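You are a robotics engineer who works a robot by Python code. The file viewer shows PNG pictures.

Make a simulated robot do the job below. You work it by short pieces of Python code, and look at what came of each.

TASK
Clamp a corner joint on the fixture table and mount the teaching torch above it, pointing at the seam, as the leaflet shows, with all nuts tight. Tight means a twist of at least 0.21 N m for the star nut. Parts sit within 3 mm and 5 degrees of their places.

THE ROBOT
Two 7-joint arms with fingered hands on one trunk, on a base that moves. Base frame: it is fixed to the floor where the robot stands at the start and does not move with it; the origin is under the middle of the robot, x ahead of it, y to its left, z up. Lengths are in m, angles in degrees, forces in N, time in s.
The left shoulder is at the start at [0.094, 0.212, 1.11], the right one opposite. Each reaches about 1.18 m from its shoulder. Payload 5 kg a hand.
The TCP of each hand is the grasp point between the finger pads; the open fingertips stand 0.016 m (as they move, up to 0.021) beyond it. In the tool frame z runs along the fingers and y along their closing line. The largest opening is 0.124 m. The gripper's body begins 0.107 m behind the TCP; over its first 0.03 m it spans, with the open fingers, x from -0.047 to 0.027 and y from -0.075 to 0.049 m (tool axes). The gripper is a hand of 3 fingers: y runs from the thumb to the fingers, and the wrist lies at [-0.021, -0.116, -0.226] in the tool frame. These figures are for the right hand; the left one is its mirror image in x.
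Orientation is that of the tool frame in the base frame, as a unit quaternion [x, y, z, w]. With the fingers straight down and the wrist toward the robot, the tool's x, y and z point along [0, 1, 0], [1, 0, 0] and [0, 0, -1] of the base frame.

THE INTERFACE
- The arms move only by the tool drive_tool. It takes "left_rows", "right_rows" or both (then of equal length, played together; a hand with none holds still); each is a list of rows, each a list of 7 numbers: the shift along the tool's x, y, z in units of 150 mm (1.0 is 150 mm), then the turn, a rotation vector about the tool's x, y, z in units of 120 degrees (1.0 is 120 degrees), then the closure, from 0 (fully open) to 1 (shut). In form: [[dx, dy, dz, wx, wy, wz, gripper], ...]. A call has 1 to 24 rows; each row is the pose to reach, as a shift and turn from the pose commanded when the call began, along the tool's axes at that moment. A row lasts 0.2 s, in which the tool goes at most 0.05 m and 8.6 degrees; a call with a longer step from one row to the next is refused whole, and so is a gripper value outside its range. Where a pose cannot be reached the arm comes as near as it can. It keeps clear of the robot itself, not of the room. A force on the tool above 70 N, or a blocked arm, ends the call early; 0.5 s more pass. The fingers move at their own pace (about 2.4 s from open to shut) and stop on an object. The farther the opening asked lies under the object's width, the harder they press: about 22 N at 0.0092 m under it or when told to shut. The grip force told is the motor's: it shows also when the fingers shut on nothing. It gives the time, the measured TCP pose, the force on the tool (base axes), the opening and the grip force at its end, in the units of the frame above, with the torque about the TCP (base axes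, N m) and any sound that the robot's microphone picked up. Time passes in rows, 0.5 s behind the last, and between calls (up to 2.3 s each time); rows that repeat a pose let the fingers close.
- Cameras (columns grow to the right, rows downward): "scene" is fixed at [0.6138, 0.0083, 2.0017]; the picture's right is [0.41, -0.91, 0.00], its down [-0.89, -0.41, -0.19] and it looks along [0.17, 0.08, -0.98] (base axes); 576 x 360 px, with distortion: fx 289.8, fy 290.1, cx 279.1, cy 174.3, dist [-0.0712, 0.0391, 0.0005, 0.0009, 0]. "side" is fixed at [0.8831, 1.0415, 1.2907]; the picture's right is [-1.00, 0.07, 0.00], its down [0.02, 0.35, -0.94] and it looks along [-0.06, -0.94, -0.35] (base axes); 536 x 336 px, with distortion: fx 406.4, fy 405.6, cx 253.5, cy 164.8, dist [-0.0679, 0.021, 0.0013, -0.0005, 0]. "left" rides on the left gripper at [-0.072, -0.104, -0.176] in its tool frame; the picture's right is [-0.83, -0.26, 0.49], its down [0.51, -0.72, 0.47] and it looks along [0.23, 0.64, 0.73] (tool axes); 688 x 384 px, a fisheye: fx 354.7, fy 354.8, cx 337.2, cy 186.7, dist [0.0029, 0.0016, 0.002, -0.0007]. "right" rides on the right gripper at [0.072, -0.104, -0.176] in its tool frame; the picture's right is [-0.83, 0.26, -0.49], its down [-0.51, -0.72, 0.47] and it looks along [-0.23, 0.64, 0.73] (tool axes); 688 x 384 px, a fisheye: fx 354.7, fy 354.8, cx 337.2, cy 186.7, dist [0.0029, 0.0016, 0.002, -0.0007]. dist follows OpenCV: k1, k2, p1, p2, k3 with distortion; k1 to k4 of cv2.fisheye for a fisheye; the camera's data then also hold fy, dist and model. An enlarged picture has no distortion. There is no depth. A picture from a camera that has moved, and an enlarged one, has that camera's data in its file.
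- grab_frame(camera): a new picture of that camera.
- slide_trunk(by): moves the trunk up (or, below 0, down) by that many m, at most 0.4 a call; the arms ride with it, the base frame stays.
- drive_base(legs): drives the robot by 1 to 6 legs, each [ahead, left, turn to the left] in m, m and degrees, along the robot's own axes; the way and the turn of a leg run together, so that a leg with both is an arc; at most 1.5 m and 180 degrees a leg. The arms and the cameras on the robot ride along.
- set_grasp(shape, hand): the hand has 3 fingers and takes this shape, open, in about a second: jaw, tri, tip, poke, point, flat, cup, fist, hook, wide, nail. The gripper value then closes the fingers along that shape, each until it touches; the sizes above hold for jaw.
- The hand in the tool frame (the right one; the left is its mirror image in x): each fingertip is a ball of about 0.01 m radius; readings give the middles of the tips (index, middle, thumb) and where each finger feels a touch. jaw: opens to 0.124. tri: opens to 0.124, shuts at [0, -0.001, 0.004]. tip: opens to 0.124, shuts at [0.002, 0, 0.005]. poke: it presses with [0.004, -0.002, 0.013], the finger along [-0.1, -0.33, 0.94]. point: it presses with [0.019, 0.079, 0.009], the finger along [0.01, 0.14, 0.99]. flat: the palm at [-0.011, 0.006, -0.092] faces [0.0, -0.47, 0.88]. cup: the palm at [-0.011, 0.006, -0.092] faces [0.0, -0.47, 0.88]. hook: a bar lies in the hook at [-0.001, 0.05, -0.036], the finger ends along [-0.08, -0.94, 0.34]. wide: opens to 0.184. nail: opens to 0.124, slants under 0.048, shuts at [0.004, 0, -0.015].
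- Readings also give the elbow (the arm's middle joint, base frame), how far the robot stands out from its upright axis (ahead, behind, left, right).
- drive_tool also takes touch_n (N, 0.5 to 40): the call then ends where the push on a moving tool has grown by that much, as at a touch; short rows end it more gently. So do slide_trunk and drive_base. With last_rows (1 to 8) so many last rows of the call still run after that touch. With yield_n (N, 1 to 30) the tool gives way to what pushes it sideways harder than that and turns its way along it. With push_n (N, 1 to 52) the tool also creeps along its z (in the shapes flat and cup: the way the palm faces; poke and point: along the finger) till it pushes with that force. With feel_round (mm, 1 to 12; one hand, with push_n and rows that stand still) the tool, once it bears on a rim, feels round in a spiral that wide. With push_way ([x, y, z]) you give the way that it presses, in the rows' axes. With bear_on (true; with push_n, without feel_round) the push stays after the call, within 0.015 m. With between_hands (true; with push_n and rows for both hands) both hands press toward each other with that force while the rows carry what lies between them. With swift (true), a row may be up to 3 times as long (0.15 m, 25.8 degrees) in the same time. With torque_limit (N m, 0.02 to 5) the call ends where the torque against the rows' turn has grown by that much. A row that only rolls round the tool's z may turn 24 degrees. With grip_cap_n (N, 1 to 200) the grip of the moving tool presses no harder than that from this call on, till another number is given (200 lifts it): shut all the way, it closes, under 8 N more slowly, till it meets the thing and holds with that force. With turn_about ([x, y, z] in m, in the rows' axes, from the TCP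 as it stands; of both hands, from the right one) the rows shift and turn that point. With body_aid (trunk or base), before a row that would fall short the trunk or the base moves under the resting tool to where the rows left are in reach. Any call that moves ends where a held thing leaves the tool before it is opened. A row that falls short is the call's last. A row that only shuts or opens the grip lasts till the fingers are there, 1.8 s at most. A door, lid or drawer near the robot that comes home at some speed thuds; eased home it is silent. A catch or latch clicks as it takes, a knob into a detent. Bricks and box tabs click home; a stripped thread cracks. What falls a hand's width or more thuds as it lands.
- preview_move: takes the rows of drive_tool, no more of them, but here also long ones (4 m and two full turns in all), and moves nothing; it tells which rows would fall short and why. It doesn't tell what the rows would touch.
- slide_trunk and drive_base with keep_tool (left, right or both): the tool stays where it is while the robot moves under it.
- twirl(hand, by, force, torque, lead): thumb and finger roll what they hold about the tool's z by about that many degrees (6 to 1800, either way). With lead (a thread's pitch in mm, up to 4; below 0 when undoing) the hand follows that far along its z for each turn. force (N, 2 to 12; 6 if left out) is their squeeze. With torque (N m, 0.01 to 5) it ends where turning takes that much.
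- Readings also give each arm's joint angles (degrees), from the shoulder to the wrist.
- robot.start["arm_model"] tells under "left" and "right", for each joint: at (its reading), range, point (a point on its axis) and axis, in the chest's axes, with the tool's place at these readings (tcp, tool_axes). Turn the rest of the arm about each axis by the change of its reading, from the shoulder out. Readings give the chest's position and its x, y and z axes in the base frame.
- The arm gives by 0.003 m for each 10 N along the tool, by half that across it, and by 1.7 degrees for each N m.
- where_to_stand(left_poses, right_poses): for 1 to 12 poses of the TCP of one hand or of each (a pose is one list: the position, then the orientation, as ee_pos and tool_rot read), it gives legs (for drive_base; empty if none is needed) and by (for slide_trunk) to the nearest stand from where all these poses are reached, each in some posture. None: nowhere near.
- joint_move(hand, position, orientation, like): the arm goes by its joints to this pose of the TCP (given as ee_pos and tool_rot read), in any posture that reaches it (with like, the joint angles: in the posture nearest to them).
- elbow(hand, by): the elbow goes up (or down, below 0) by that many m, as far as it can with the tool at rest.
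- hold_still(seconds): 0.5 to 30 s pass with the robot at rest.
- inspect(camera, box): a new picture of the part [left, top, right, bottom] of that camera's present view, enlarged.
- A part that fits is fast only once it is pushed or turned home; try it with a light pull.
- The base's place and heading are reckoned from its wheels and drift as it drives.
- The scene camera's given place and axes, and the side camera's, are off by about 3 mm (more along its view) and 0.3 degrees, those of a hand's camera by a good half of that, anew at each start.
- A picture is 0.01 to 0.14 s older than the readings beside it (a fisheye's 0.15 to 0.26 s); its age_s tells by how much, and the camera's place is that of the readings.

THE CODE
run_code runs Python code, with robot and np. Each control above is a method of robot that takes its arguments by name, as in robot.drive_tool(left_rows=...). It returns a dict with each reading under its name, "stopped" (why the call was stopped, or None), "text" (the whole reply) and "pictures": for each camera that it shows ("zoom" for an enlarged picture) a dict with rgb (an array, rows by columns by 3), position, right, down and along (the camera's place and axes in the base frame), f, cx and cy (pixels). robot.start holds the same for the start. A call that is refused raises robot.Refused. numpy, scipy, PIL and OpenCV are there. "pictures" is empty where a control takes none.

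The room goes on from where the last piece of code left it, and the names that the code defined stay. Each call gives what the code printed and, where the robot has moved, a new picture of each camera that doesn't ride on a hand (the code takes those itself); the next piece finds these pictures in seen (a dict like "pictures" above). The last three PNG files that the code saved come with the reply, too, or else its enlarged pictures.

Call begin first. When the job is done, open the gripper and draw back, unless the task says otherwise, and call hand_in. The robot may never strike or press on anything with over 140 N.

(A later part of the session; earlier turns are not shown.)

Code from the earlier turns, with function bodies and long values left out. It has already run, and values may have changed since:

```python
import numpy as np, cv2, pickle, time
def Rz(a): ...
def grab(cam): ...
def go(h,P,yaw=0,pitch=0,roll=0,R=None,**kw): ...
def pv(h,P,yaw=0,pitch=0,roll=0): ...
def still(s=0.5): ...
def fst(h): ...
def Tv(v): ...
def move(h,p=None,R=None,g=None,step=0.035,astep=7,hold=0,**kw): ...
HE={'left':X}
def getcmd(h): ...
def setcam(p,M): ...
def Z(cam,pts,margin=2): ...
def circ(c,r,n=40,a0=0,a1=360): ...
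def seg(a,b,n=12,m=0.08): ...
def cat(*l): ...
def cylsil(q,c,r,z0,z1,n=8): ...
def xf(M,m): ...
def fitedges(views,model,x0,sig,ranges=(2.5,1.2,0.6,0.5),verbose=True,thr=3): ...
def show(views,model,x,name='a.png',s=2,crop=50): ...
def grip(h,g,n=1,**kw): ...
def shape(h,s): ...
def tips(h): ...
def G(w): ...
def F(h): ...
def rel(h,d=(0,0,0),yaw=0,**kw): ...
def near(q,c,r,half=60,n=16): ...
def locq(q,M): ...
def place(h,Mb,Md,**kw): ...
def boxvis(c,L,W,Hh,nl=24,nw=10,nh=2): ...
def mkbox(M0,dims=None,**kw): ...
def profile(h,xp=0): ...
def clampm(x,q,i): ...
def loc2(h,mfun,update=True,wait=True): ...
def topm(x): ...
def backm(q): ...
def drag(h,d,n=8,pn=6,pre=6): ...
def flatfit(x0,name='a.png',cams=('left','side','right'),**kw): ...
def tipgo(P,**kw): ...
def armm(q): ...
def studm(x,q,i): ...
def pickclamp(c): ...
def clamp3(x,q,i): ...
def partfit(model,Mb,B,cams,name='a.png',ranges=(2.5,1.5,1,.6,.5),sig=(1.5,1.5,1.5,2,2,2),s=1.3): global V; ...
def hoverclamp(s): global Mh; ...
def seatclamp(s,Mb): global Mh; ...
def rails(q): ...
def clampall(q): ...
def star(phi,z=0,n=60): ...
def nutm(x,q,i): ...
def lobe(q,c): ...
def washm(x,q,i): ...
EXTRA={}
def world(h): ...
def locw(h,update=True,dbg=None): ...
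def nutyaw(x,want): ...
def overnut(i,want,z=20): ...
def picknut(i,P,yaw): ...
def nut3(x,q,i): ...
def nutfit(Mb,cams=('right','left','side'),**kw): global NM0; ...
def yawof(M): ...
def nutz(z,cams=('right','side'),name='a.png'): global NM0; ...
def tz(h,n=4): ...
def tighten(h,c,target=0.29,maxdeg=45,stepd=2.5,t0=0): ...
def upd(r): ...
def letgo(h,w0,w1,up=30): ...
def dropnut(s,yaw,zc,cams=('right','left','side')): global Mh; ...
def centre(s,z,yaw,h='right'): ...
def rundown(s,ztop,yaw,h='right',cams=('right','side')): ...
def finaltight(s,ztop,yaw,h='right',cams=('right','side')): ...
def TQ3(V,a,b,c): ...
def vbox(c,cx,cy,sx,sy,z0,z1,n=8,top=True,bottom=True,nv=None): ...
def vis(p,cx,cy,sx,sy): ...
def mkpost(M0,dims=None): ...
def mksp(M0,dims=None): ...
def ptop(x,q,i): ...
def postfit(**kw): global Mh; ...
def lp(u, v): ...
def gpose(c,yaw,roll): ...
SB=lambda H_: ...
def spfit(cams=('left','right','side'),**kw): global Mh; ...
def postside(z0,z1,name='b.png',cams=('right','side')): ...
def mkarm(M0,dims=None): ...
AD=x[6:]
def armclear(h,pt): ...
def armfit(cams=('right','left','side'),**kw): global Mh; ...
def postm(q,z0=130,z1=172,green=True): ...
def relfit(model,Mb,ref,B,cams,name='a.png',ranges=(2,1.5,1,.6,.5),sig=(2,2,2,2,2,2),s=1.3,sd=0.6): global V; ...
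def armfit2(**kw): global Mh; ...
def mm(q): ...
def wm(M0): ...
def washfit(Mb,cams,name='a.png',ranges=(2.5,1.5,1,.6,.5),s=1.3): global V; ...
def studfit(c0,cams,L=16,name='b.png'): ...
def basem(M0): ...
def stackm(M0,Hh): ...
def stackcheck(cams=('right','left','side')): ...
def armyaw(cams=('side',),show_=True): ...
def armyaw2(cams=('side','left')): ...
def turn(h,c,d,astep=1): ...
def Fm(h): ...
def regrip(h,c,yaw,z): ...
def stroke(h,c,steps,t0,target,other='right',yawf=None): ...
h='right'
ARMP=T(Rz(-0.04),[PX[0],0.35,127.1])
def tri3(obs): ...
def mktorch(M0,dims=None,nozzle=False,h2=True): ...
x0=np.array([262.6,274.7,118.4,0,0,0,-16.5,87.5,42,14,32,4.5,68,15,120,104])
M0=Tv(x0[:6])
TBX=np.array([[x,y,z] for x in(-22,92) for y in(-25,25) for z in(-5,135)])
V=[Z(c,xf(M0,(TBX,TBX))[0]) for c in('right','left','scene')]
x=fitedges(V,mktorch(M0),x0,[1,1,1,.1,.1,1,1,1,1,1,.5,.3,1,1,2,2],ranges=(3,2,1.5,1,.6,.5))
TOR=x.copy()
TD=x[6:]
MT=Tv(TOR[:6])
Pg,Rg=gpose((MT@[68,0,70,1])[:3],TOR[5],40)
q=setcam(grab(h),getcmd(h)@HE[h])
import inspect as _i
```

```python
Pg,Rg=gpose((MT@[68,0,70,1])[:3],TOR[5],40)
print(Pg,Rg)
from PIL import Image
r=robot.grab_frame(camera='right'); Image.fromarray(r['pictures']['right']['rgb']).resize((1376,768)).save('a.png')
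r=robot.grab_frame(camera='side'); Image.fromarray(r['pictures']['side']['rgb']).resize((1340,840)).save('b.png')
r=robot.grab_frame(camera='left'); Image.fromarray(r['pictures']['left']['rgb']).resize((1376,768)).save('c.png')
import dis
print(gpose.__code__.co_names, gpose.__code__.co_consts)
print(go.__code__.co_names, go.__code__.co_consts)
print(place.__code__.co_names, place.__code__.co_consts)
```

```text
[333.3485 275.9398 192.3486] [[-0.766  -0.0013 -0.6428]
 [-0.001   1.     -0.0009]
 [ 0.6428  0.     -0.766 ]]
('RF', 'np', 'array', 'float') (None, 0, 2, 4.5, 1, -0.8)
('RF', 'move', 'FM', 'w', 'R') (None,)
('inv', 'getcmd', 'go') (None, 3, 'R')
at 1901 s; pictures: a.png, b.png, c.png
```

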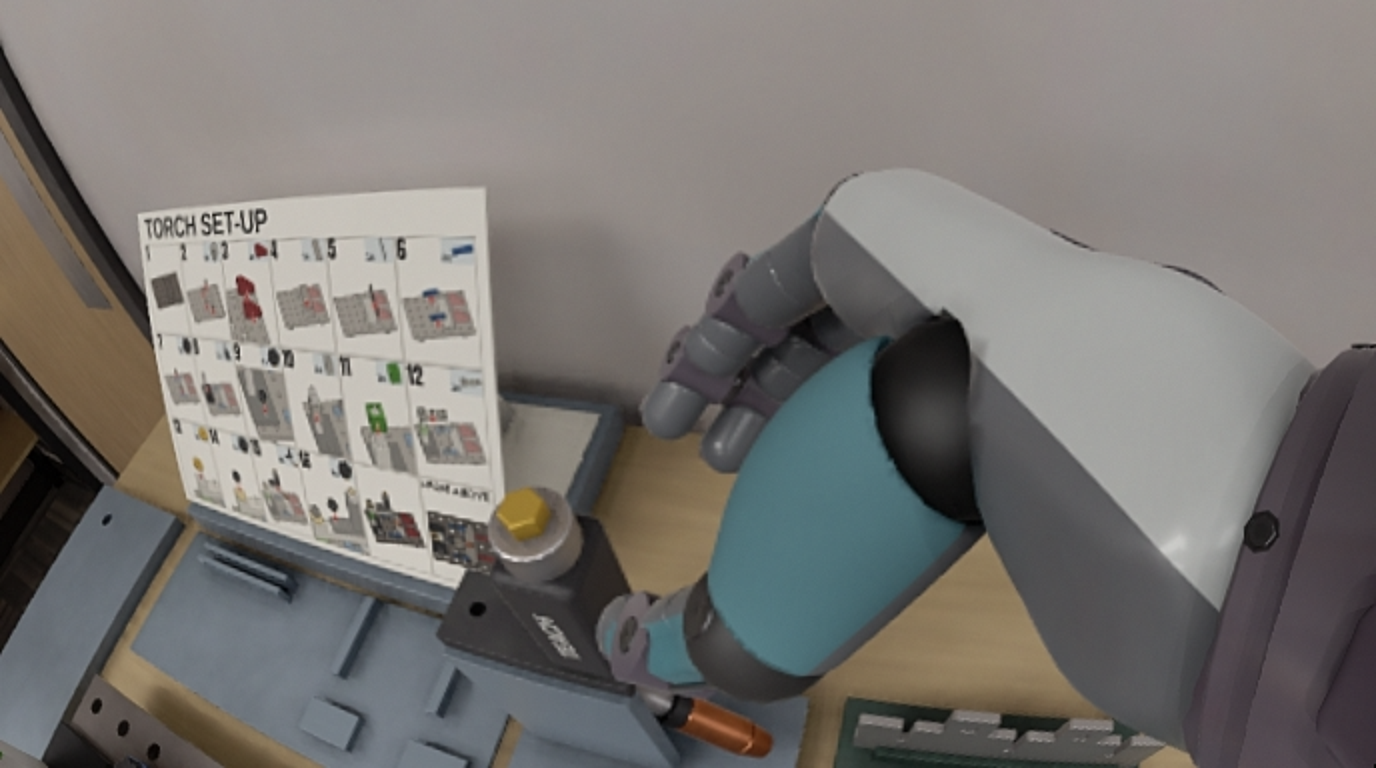

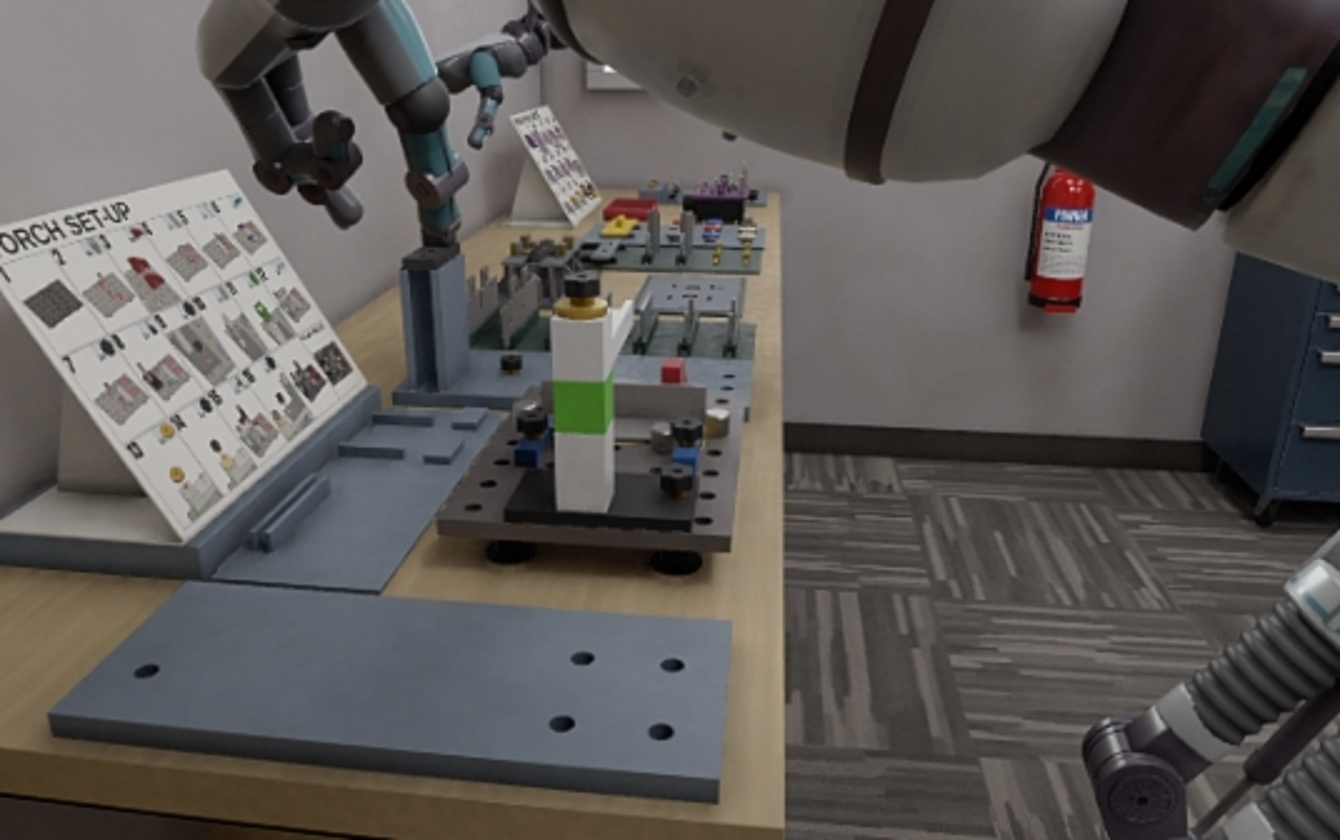

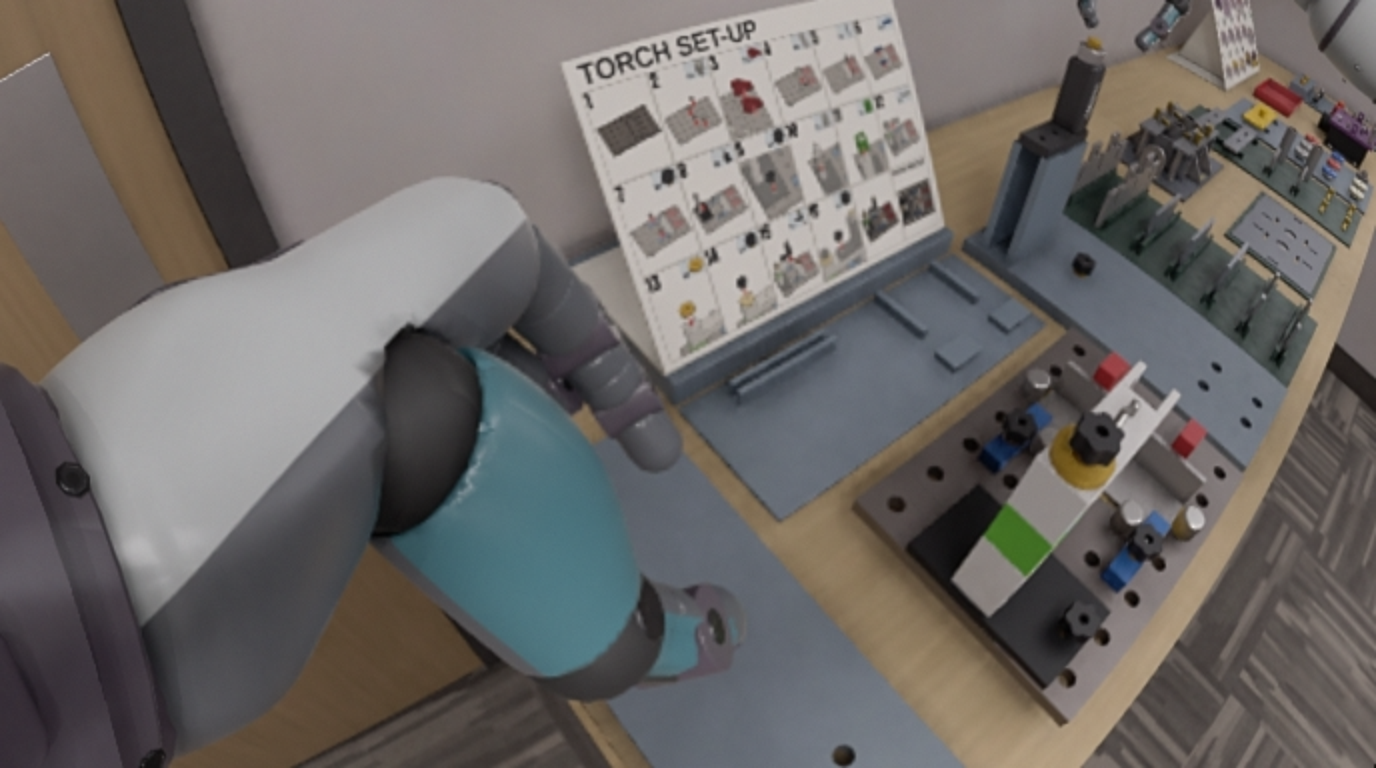

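```python
h='right'
r=go(h,Pg+Rg@[0,0,-30],R=Rg,touch_n=3); print(r['stopped']); fst(h)
r=go(h,Pg,R=Rg,touch_n=2.5); print(r['stopped']); still(0.5); fst(h); print(Fm(h)); print(tips(h))
r=robot.grab_frame(camera='right'); Image.fromarray(r['pictures']['right']['rgb']).resize((1376,768)).save('a.png')
B=(MT@np.c_[TBX,np.ones(8)].T).T[:,:3]
pz=Z('left',B); Image.fromarray(pz['rgb']).save('b.png')
pz=Z('side',B); Image.fromarray(pz['rgb']).save('c.png')
```

```text
None
r t 1903.4 P [353.8 275.4 216.1] ypr [ 0.19  0.14 39.72] F [-0.4 -1.   0.2] T [0.01 0.   0.01] w 0.0541 gf 0.1
None
r t 1905.7 P [334.9 277.1 193.6] ypr [ 0.19  0.14 39.72] F [-0.8 -0.4  0.4] T [ 0.01 -0.02  0.01] w 0.0541 gf 0.0
[-0.1  0.   0.3]
[[11.5, 36.9, 5.0], [-11.6, 37.3, 5.3], [0.6, -38.0, 2.2]]
at 1906 s; pictures: scene, side, a.png, b.png, c.png
```

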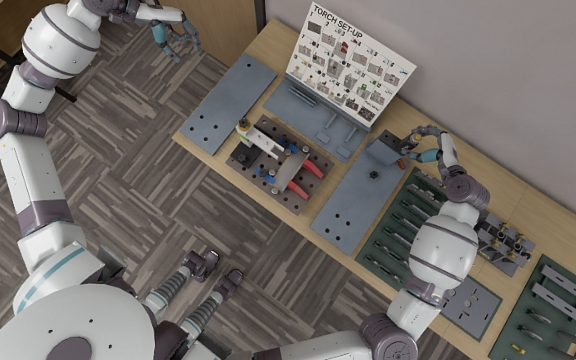

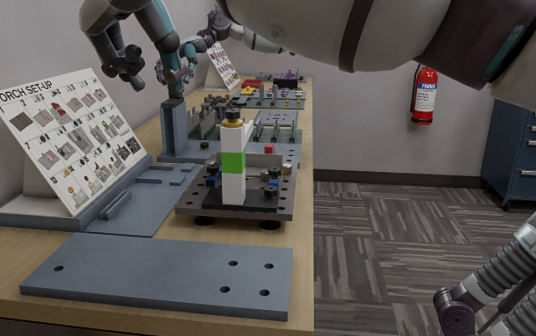

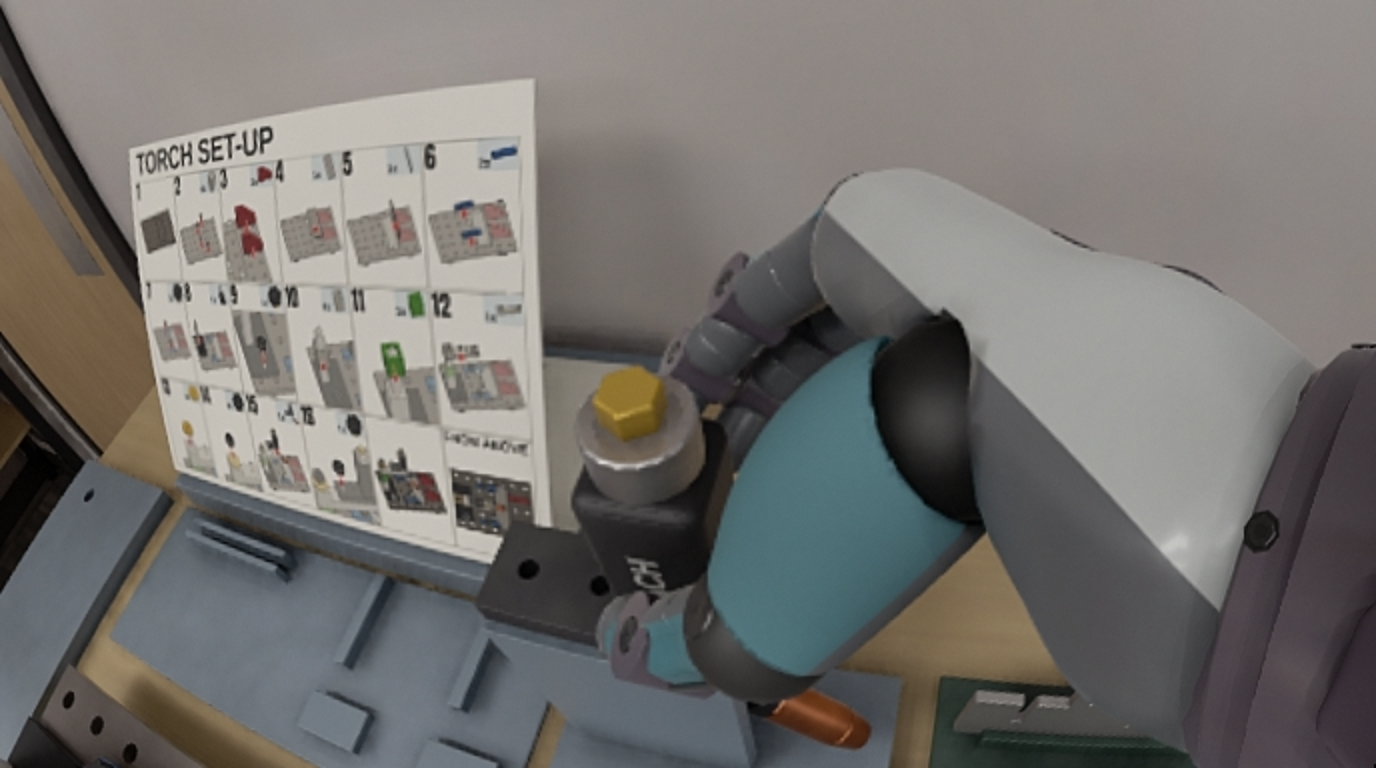

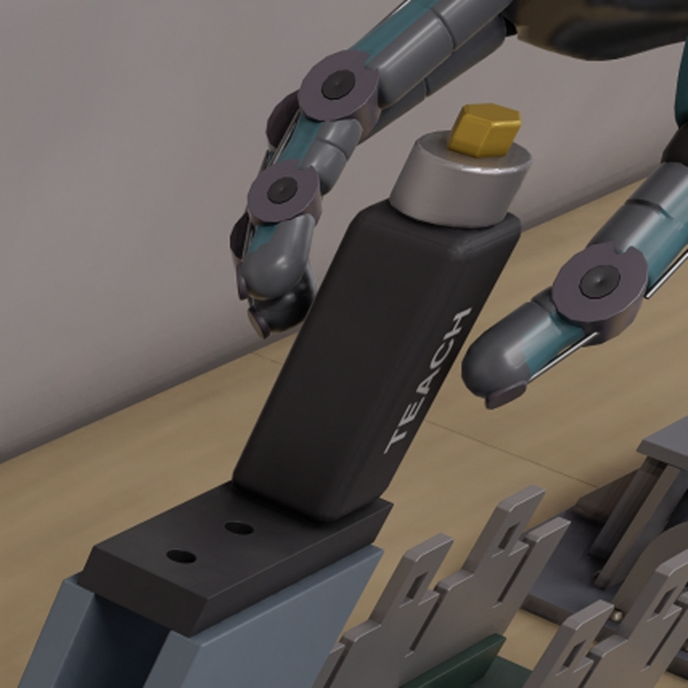

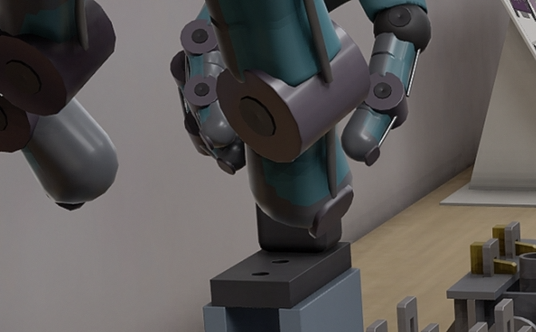

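```python
r=grip(h,G(38),2,grip_cap_n=6); fst(h)
r=grip(h,G(33),2,grip_cap_n=6); fst(h); print(tips(h))
r=grip(h,1.0,3,grip_cap_n=200); still(0.7); fst(h); print(Fm(h)); print(tips(h))
print(r['text'][-900:])
Mh=np.linalg.inv(getcmd('right'))@MT
print(Mh)
```

```text
r t 1907.3 P [335.1 276.9 193.8] ypr [ 0.19  0.14 39.72] F [-0.3 -0.2  0.1] T [ 0.    0.   -0.03] w 0.0391 gf 0.1
r t 1908.5 P [335.  276.8 193.7] ypr [ 0.19  0.14 39.72] F [ 1.  -0.2 -0.2] T [-0.04  0.04  0.02] w 0.0354 gf 5.6
[[13.3, 25.9, 4.4], [-12.4, 27.3, 3.7], [0.7, -27.4, 2.8]]
r t 1910.0 P [334.7 276.9 193.7] ypr [ 0.19  0.14 39.72] F [-0.6 -2.1  0. ] T [ 0.02 -0.02 -0.01] w 0.0338 gf 22.0
[-0.7 -0.9  0. ]
[[12.2, 25.4, 3.5], [-11.8, 25.3, 4.5], [-0.2, -27.2, 3.2]]
, 1.2372]
right_ee_pos: [1.048, -0.2697, 1.0997]
right_tool_rot: [0.726, 0.598, 0.263, -0.215]
right_wrist_force: [-0.8, 0.7, -0.3]
right_mean force: [-1.2, 0.28, 0.36]
right_ft_torque: [0.02, -0.01, -0.01]
right_grip_width: 0.034
right_grasp_force: 21.7
right_shape: tri
right_fingertips: [[0.0122, 0.0254, 0.0035], [-0.0118, 0.0253, 0.0045], [-0.0002, -0.0272, 0.0032]]
right_touch: [[0.0112, 0.019, 0.0038], [-0.0121, 0.0188, 0.004], [-0.0004, -0.0191, 0.0036]]
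right_joint angles: [108.6, 47.4, -72.4, 59.3, 109.0, -53.1, 15.5]
right_elbow: [0.4642, -0.3596, 1.2093]
right joints allow a turn about the tool's z of: [100.0, -50.0]
trunk travel left (down, up): [-0.443, 0.121]
robot x, y, heading: [0.1595, 0.2506, -11.3]
stands out: [1.046, 0.26, 0.728, 0.641]
chest position: [0.2117, 0.2404, 1.2563]
chest axes: [[0.8773, -0.1763, -0.4464], [0.197, 0.9804, -0.0001], [0.4377, -0.0879, 0.8948]]
[[ -0.7657  -0.0002   0.6432   7.0441]
 [  0.       1.       0.0003  -0.8221]
 [ -0.6432   0.0002  -0.7657 101.8364]
 [  0.       0.       0.       1.    ]]
at 1910 s; pictures: scene, side
```

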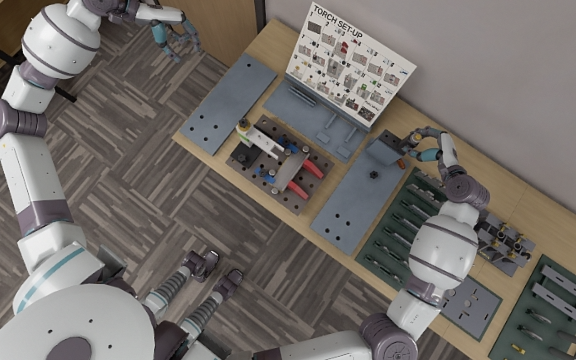

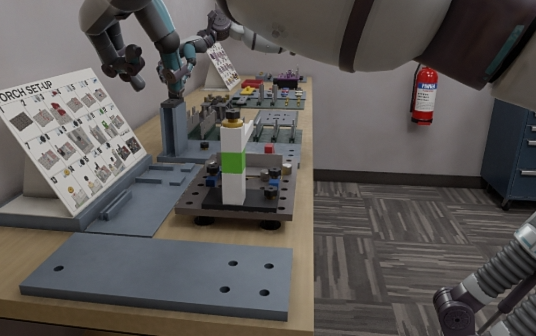

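```python
EXTRA.pop('torch',None)
r=rel(h,(0,0,8),step=2,touch_n=12); print(r['stopped']); still(0.7); fst(h); print(Fm(h)); print(tips(h))
Mb=getcmd(h)@Mh
out=partfit(mktorch(Mb,TD),Mb,TBX,['left','right'])
print(out)
B=(Mb@np.c_[np.r_[TBX,[[150,0,-140]]],np.ones(9)].T).T[:,:3]
pz=Z('scene',B); Image.fromarray(pz['rgb']).save('b.png')
r=robot.grab_frame(camera='right'); Image.fromarray(r['pictures']['right']['rgb']).resize((1376,768)).save('c.png')
```

```text
None
r t 1912.3 P [333.5 276.2 202. ] ypr [ 0.27 -0.08 39.62] F [ 0.7  0.4 -4.9] T [-0.01 -0.03  0.04] w 0.0336 gf 21.6
[-0.4  0.1 -5.1]
[[12.2, 25.4, 3.5], [-11.8, 25.3, 4.5], [-0.1, -26.8, 2.5]]
fit [262.82 275.45 126.68   0.14  -0.54   0.58] sd [0.1  0.05 0.05 0.05 0.05 0.07] inl ['0.79', '0.12']
[[  0.9999  -0.0102  -0.0094 262.8227]
 [  0.0101   0.9999  -0.0024 275.4456]
 [  0.0094   0.0023   1.     126.6839]
 [  0.       0.       0.       1.    ]]
at 1912 s; pictures: scene, side, a.png, b.png, c.png
```

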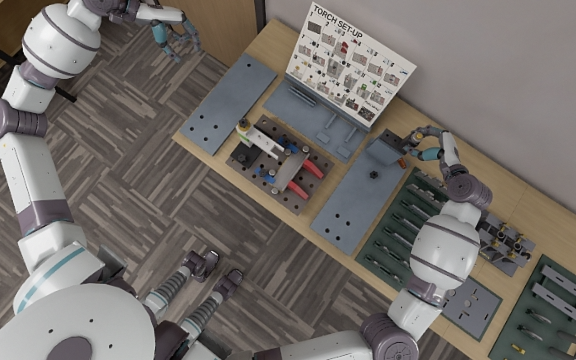

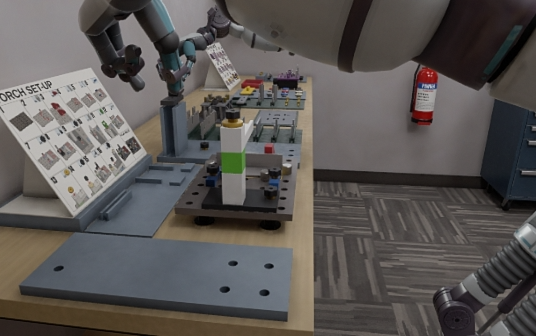

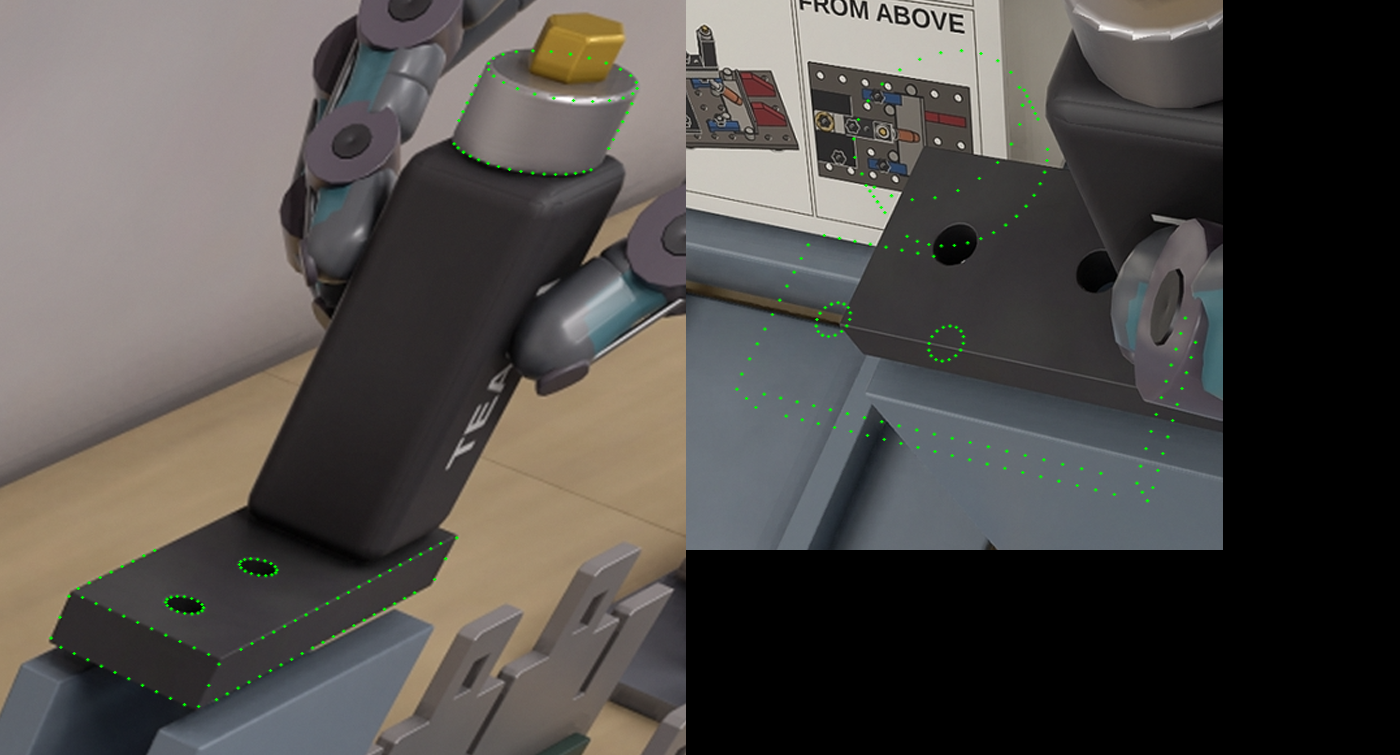

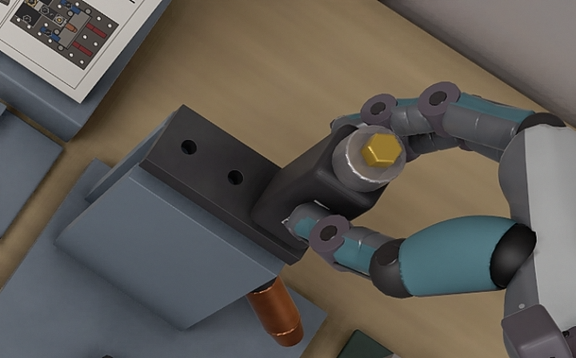

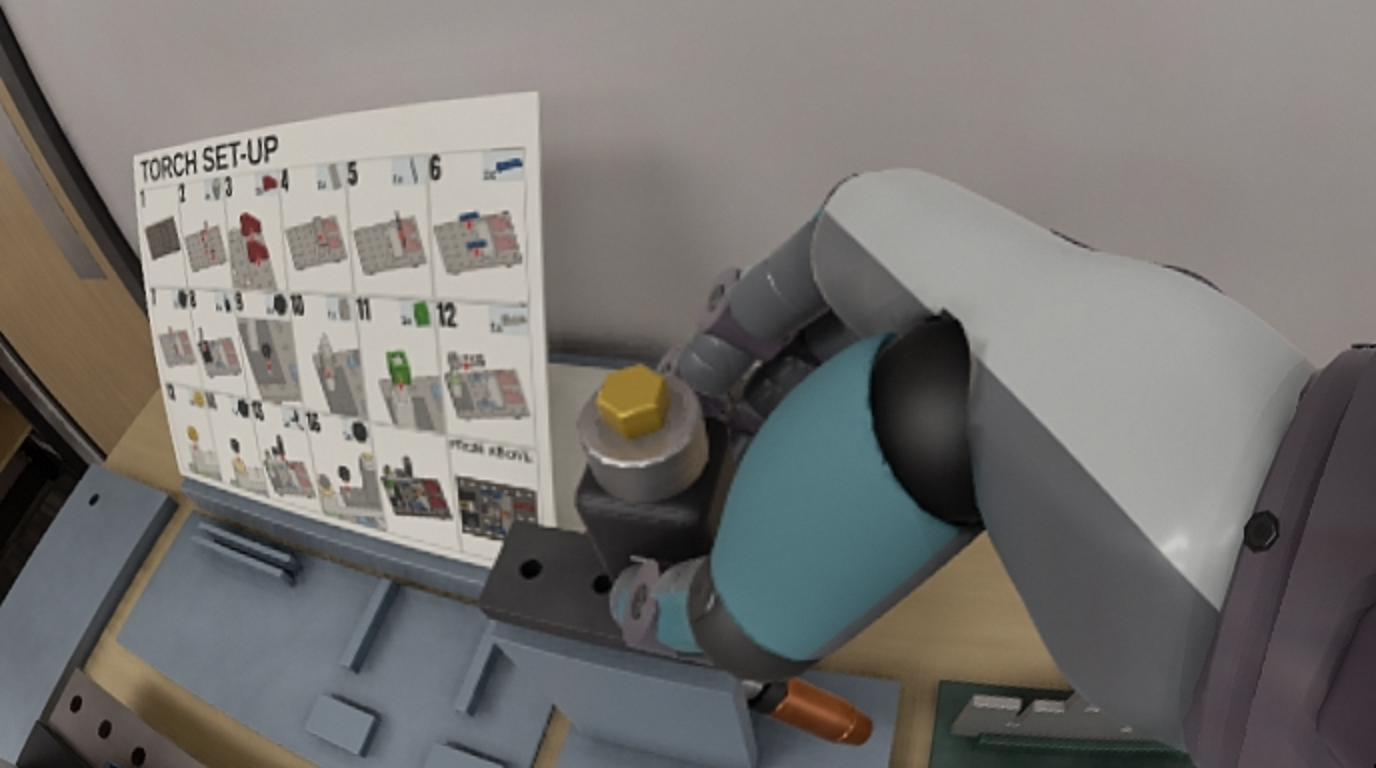

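```python
Mh=np.linalg.inv(getcmd(h))@out
r=rel(h,(12,0,50),step=4,touch_n=4); print(r['stopped']); fst(h)
if r['stopped'] is None:
    r=rel(h,(28,0,50),step=5,touch_n=4); print(r['stopped']); still(0.5); fst(h); print(Fm(h)); print(tips(h))
Mb=getcmd(h)@Mh
print(Mb[:3,3])
B=(Mb@np.c_[np.r_[TBX,[[150,0,-140],[-20,0,-140]]],np.ones(10)].T).T[:,:3]
pz=Z('scene',B); Image.fromarray(pz['rgb']).save('b.png')
pz=Z('left',B); Image.fromarray(pz['rgb']).save('a.png')
r=robot.grab_frame(camera='right'); Image.fromarray(r['pictures']['right']['rgb']).resize((1376,768)).save('c.png')
```

```text
Traceback (most recent call last):
  File "code189", line 2, in <module>
    r=rel(h,(12,0,50),step=4,touch_n=4); print(r['stopped']); fst(h)
  File "code23", line 5, in rel
    M=getcmd(h); return go(h,M[:3,3]+np.array(d,float),R=Rz(yaw)@M[:3,:3],**kw)
                        ~~^^^^^^^^^^^^^^^^^^^^^^^^^^^^^^^^^^^^^^^^^^^^^^^^^^^^^
  File "code17", line 44, in move
    r=drive(h,[mkrow(p0,Ra,a,b,g) for a,b in w[:24]],**kw)
  File "code17", line 33, in drive
    r=upd(robot.drive_tool(**{h+'_rows':rows},**kw)); GR[h]=rows[-1][6]
          ~~~~~~~~~~~~~~~~^^^^^^^^^^^^^^^^^^^^^^^^^
Refused: row 1 steps farther than a row can; nothing moved
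at 1912 s; pictures: scene, side
```

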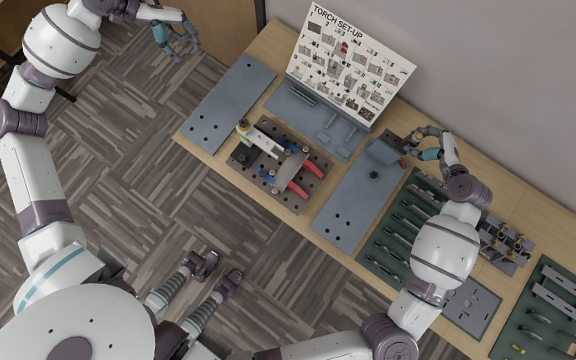

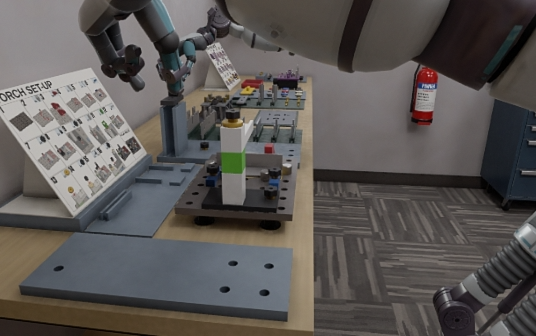

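```python
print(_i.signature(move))
r=rel(h,(12,0,50),step=0.004,touch_n=4); print(r['stopped']); fst(h)
if r['stopped'] is None:
    r=rel(h,(28,0,50),step=0.005,touch_n=4); print(r['stopped']); still(0.5); fst(h); print(Fm(h)); print(tips(h))
Mb=getcmd(h)@Mh
print(Mb[:3,3])
B=(Mb@np.c_[np.r_[TBX,[[150,0,-140],[-20,0,-140]]],np.ones(10)].T).T[:,:3]
pz=Z('scene',B); Image.fromarray(pz['rgb']).save('b.png')
pz=Z('left',B); Image.fromarray(pz['rgb']).save('a.png')
r=robot.grab_frame(camera='right'); Image.fromarray(r['pictures']['right']['rgb']).resize((1376,768)).save('c.png')
```

```text
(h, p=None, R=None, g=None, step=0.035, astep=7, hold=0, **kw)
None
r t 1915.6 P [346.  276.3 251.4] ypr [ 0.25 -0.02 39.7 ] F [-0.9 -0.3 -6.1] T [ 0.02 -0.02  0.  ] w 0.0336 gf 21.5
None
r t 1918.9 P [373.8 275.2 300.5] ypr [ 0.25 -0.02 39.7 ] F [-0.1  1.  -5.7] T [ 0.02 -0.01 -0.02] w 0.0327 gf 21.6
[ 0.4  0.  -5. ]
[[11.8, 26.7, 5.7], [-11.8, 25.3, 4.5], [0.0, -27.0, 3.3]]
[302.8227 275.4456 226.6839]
at 1919 s; pictures: scene, side, b.png, a.png, c.png
```

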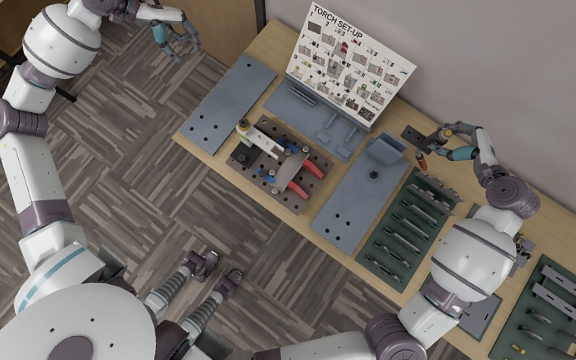

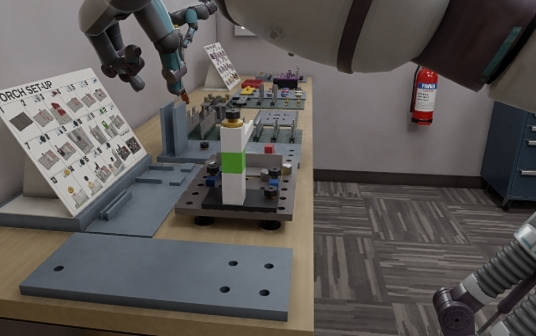

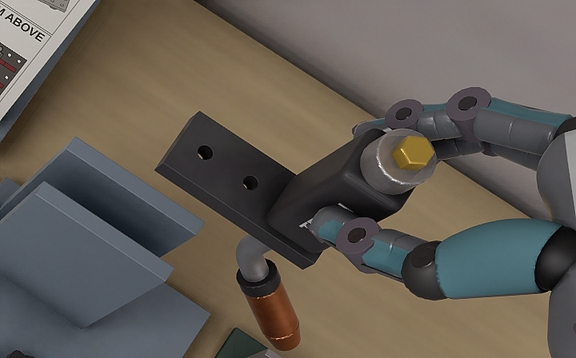

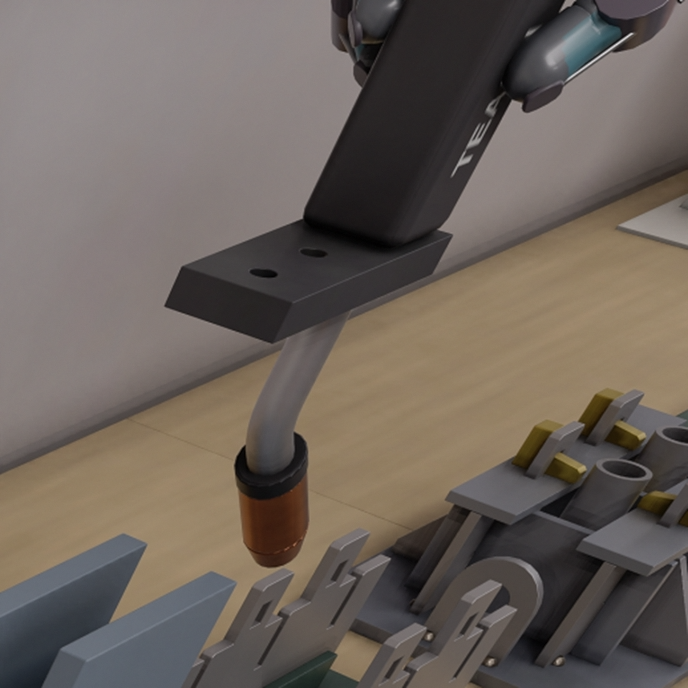

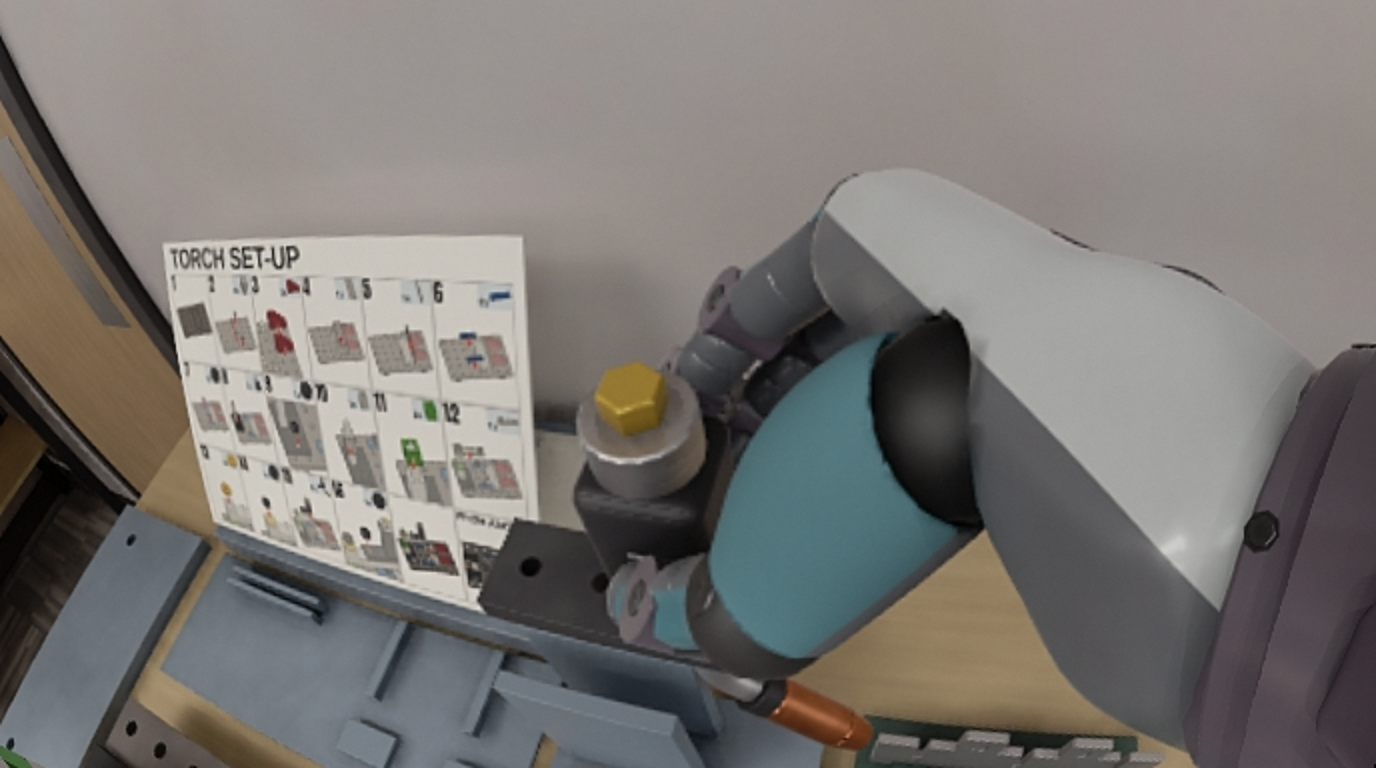

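```python
out=partfit(mktorch(Mb,TD),Mb,TBX,['left'])
def Mtor(x,y,z,yaw=0):
    M=np.eye(4); M[:3,:3]=Rz(yaw); M[:3,3]=[x,y,z]; return M
r=rel(h,(0,0,40),step=0.008); print(r['stopped'])
r=rel(h,(0,-150,0),step=0.012); print(r['stopped']); fst(h); print(tips(h))
Mb=getcmd(h)@Mh
r=place(h,Mb,Mtor(100,0,255),step=0.012); print(r['stopped']); still(0.5); fst(h); print(Fm(h)); print(tips(h))
Mb=getcmd(h)@Mh
out=partfit(mktorch(Mb,TD),Mb,TBX,['left'],name='b.png')
r=robot.grab_frame(camera='right'); Image.fromarray(r['pictures']['right']['rgb']).resize((1376,768)).save('c.png')
```

```text
fit [301.48 275.19 226.04  -0.29  -0.37  -0.5 ] sd [0.43 0.16 0.13 0.08 0.08 0.09] inl ['0.68']
None
None
r t 1923.5 P [374.7 126.6 340.5] ypr [-0.03  0.04 39.89] F [ 0.5  0.3 -5.3] T [ 0.03 -0.04  0.02] w 0.0325 gf 22.3
[[11.8, 26.7, 5.7], [-11.8, 25.3, 4.5], [-0.6, -27.2, 3.3]]
None
r t 1928.6 P [170.3   0.2 327.8] ypr [-0.36 -0.31 40.39] F [ 0.4 -0.  -5. ] T [-0.02 -0.01  0.01] w 0.0329 gf 22.0
[ 0.2  0.  -4.7]
[[11.8, 26.7, 5.7], [-11.8, 25.3, 4.5], [-0.6, -27.2, 3.3]]
fit [102.2   -1.29 255.32  -0.78   0.13  -0.02] sd [0.63 0.07 0.24 0.05 0.17 0.09] inl ['0.42']
at 1929 s; pictures: scene, side, a.png, b.png, c.png
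```

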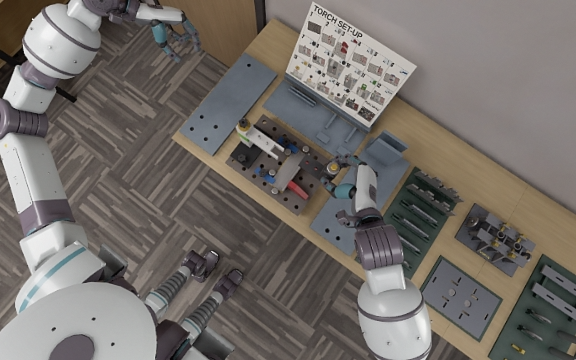

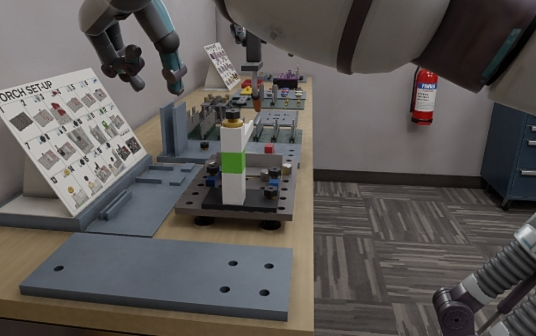

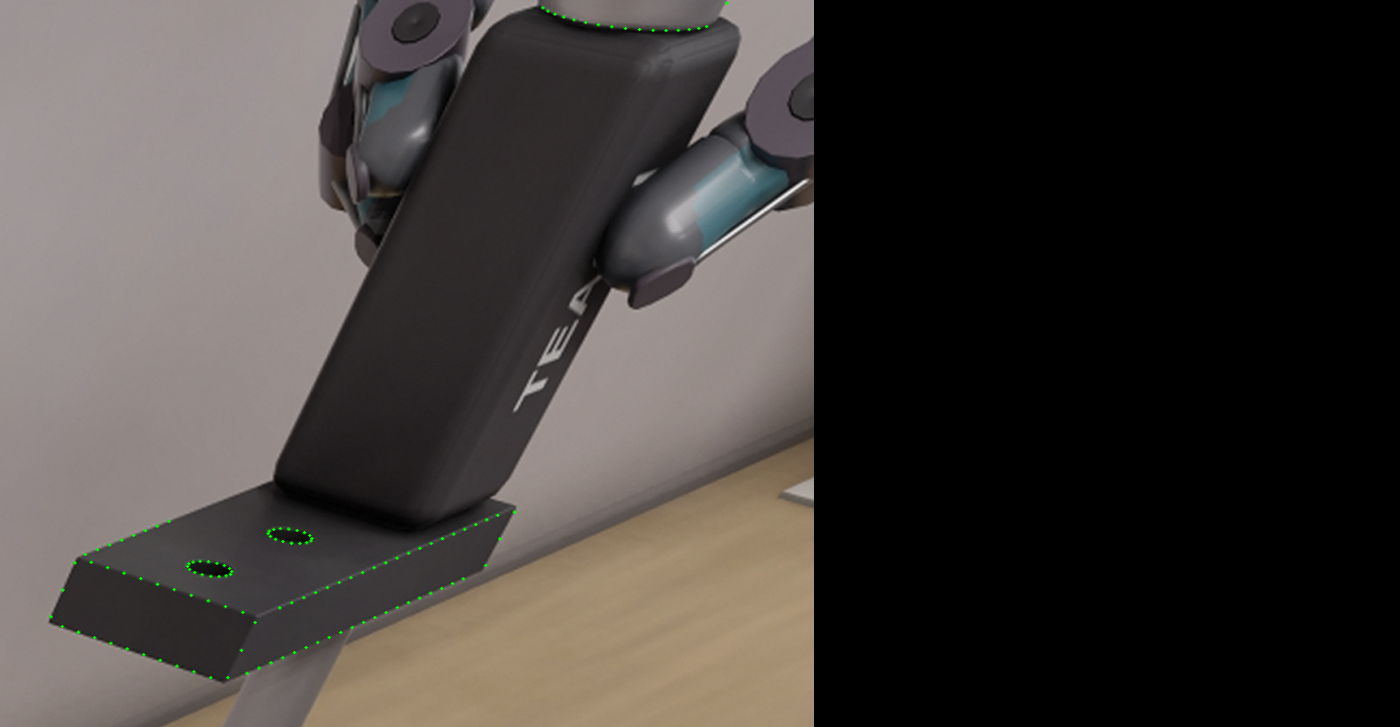

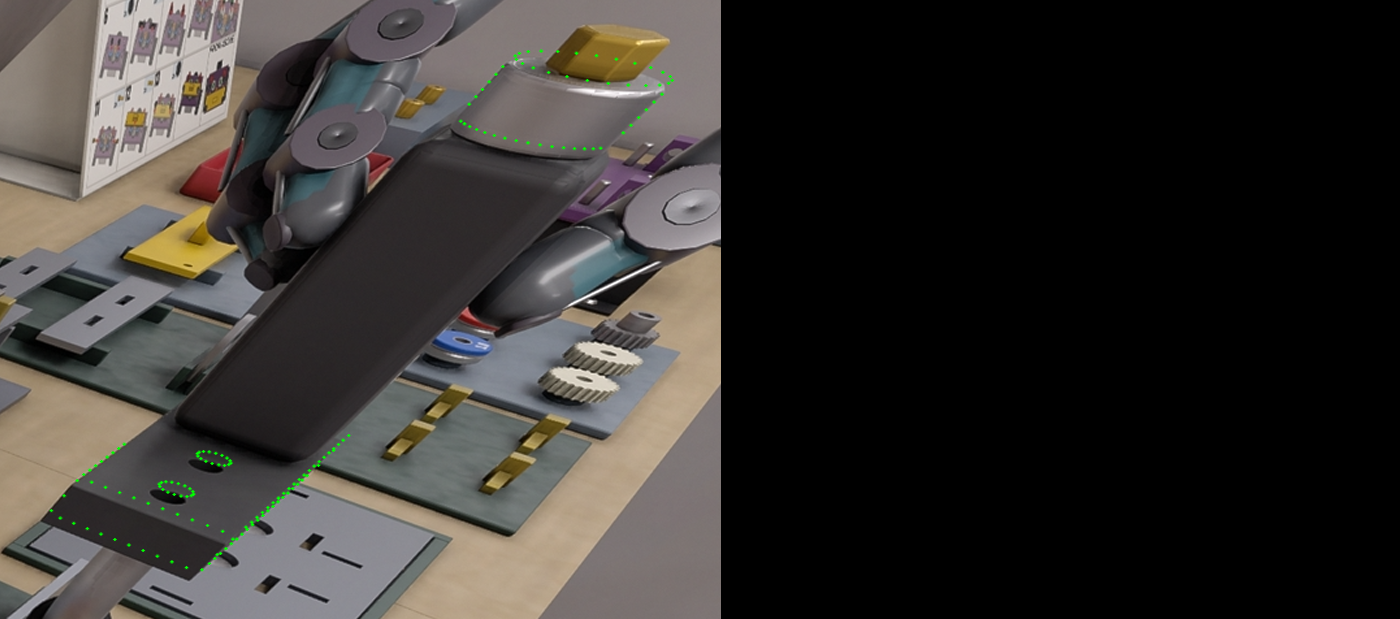

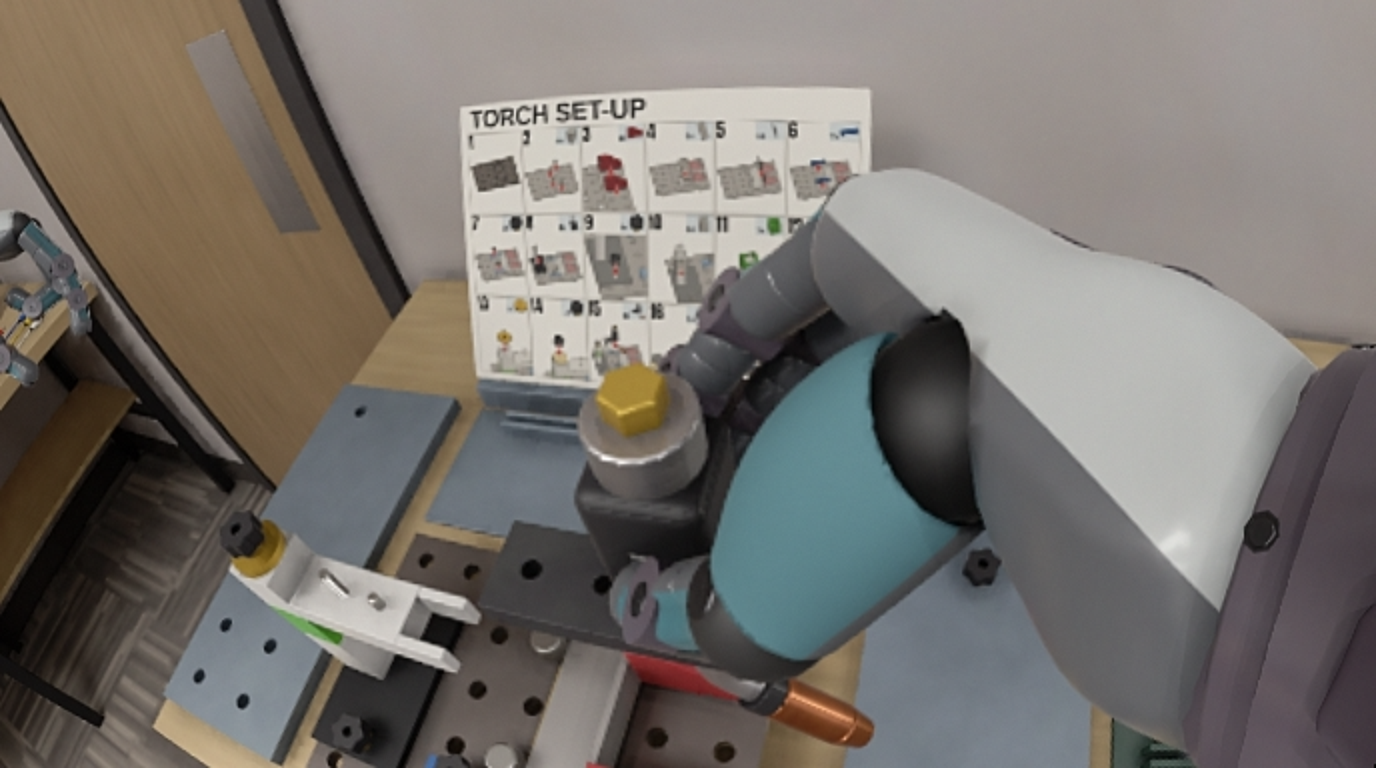

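```python
Mb=getcmd(h)@Mh
r=place(h,Mb,Mtor(-45,0,215),step=0.010); print(r['stopped']); still(0.5); fst(h); print(Fm(h))
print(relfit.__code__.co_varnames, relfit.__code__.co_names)
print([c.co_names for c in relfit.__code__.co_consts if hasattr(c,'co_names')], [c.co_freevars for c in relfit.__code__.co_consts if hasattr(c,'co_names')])
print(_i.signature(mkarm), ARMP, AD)
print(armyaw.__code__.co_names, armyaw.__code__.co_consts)
locw('right',update=False,dbg='a.png')
locw('left',update=False,dbg='b.png')
```

```text
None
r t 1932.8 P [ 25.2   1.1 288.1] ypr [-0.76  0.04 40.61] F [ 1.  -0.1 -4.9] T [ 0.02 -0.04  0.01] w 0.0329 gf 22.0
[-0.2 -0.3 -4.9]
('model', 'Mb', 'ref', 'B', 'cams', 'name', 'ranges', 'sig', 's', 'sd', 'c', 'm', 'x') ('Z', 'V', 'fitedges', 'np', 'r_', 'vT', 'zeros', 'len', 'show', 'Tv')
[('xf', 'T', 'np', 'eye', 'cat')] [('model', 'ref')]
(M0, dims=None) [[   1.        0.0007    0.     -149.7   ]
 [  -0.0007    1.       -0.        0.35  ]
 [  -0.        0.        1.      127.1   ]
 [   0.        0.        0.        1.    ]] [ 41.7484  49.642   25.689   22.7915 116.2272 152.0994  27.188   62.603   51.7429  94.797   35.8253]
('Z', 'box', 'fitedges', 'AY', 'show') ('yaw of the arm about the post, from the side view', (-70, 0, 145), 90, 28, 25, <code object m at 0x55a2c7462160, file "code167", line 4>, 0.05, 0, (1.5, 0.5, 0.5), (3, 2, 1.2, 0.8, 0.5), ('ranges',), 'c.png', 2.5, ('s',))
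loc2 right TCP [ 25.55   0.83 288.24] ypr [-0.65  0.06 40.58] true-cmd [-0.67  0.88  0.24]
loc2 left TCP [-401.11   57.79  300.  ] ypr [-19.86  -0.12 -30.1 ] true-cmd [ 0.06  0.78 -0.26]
at 1934 s; pictures: scene, side, a.png, b.png
```

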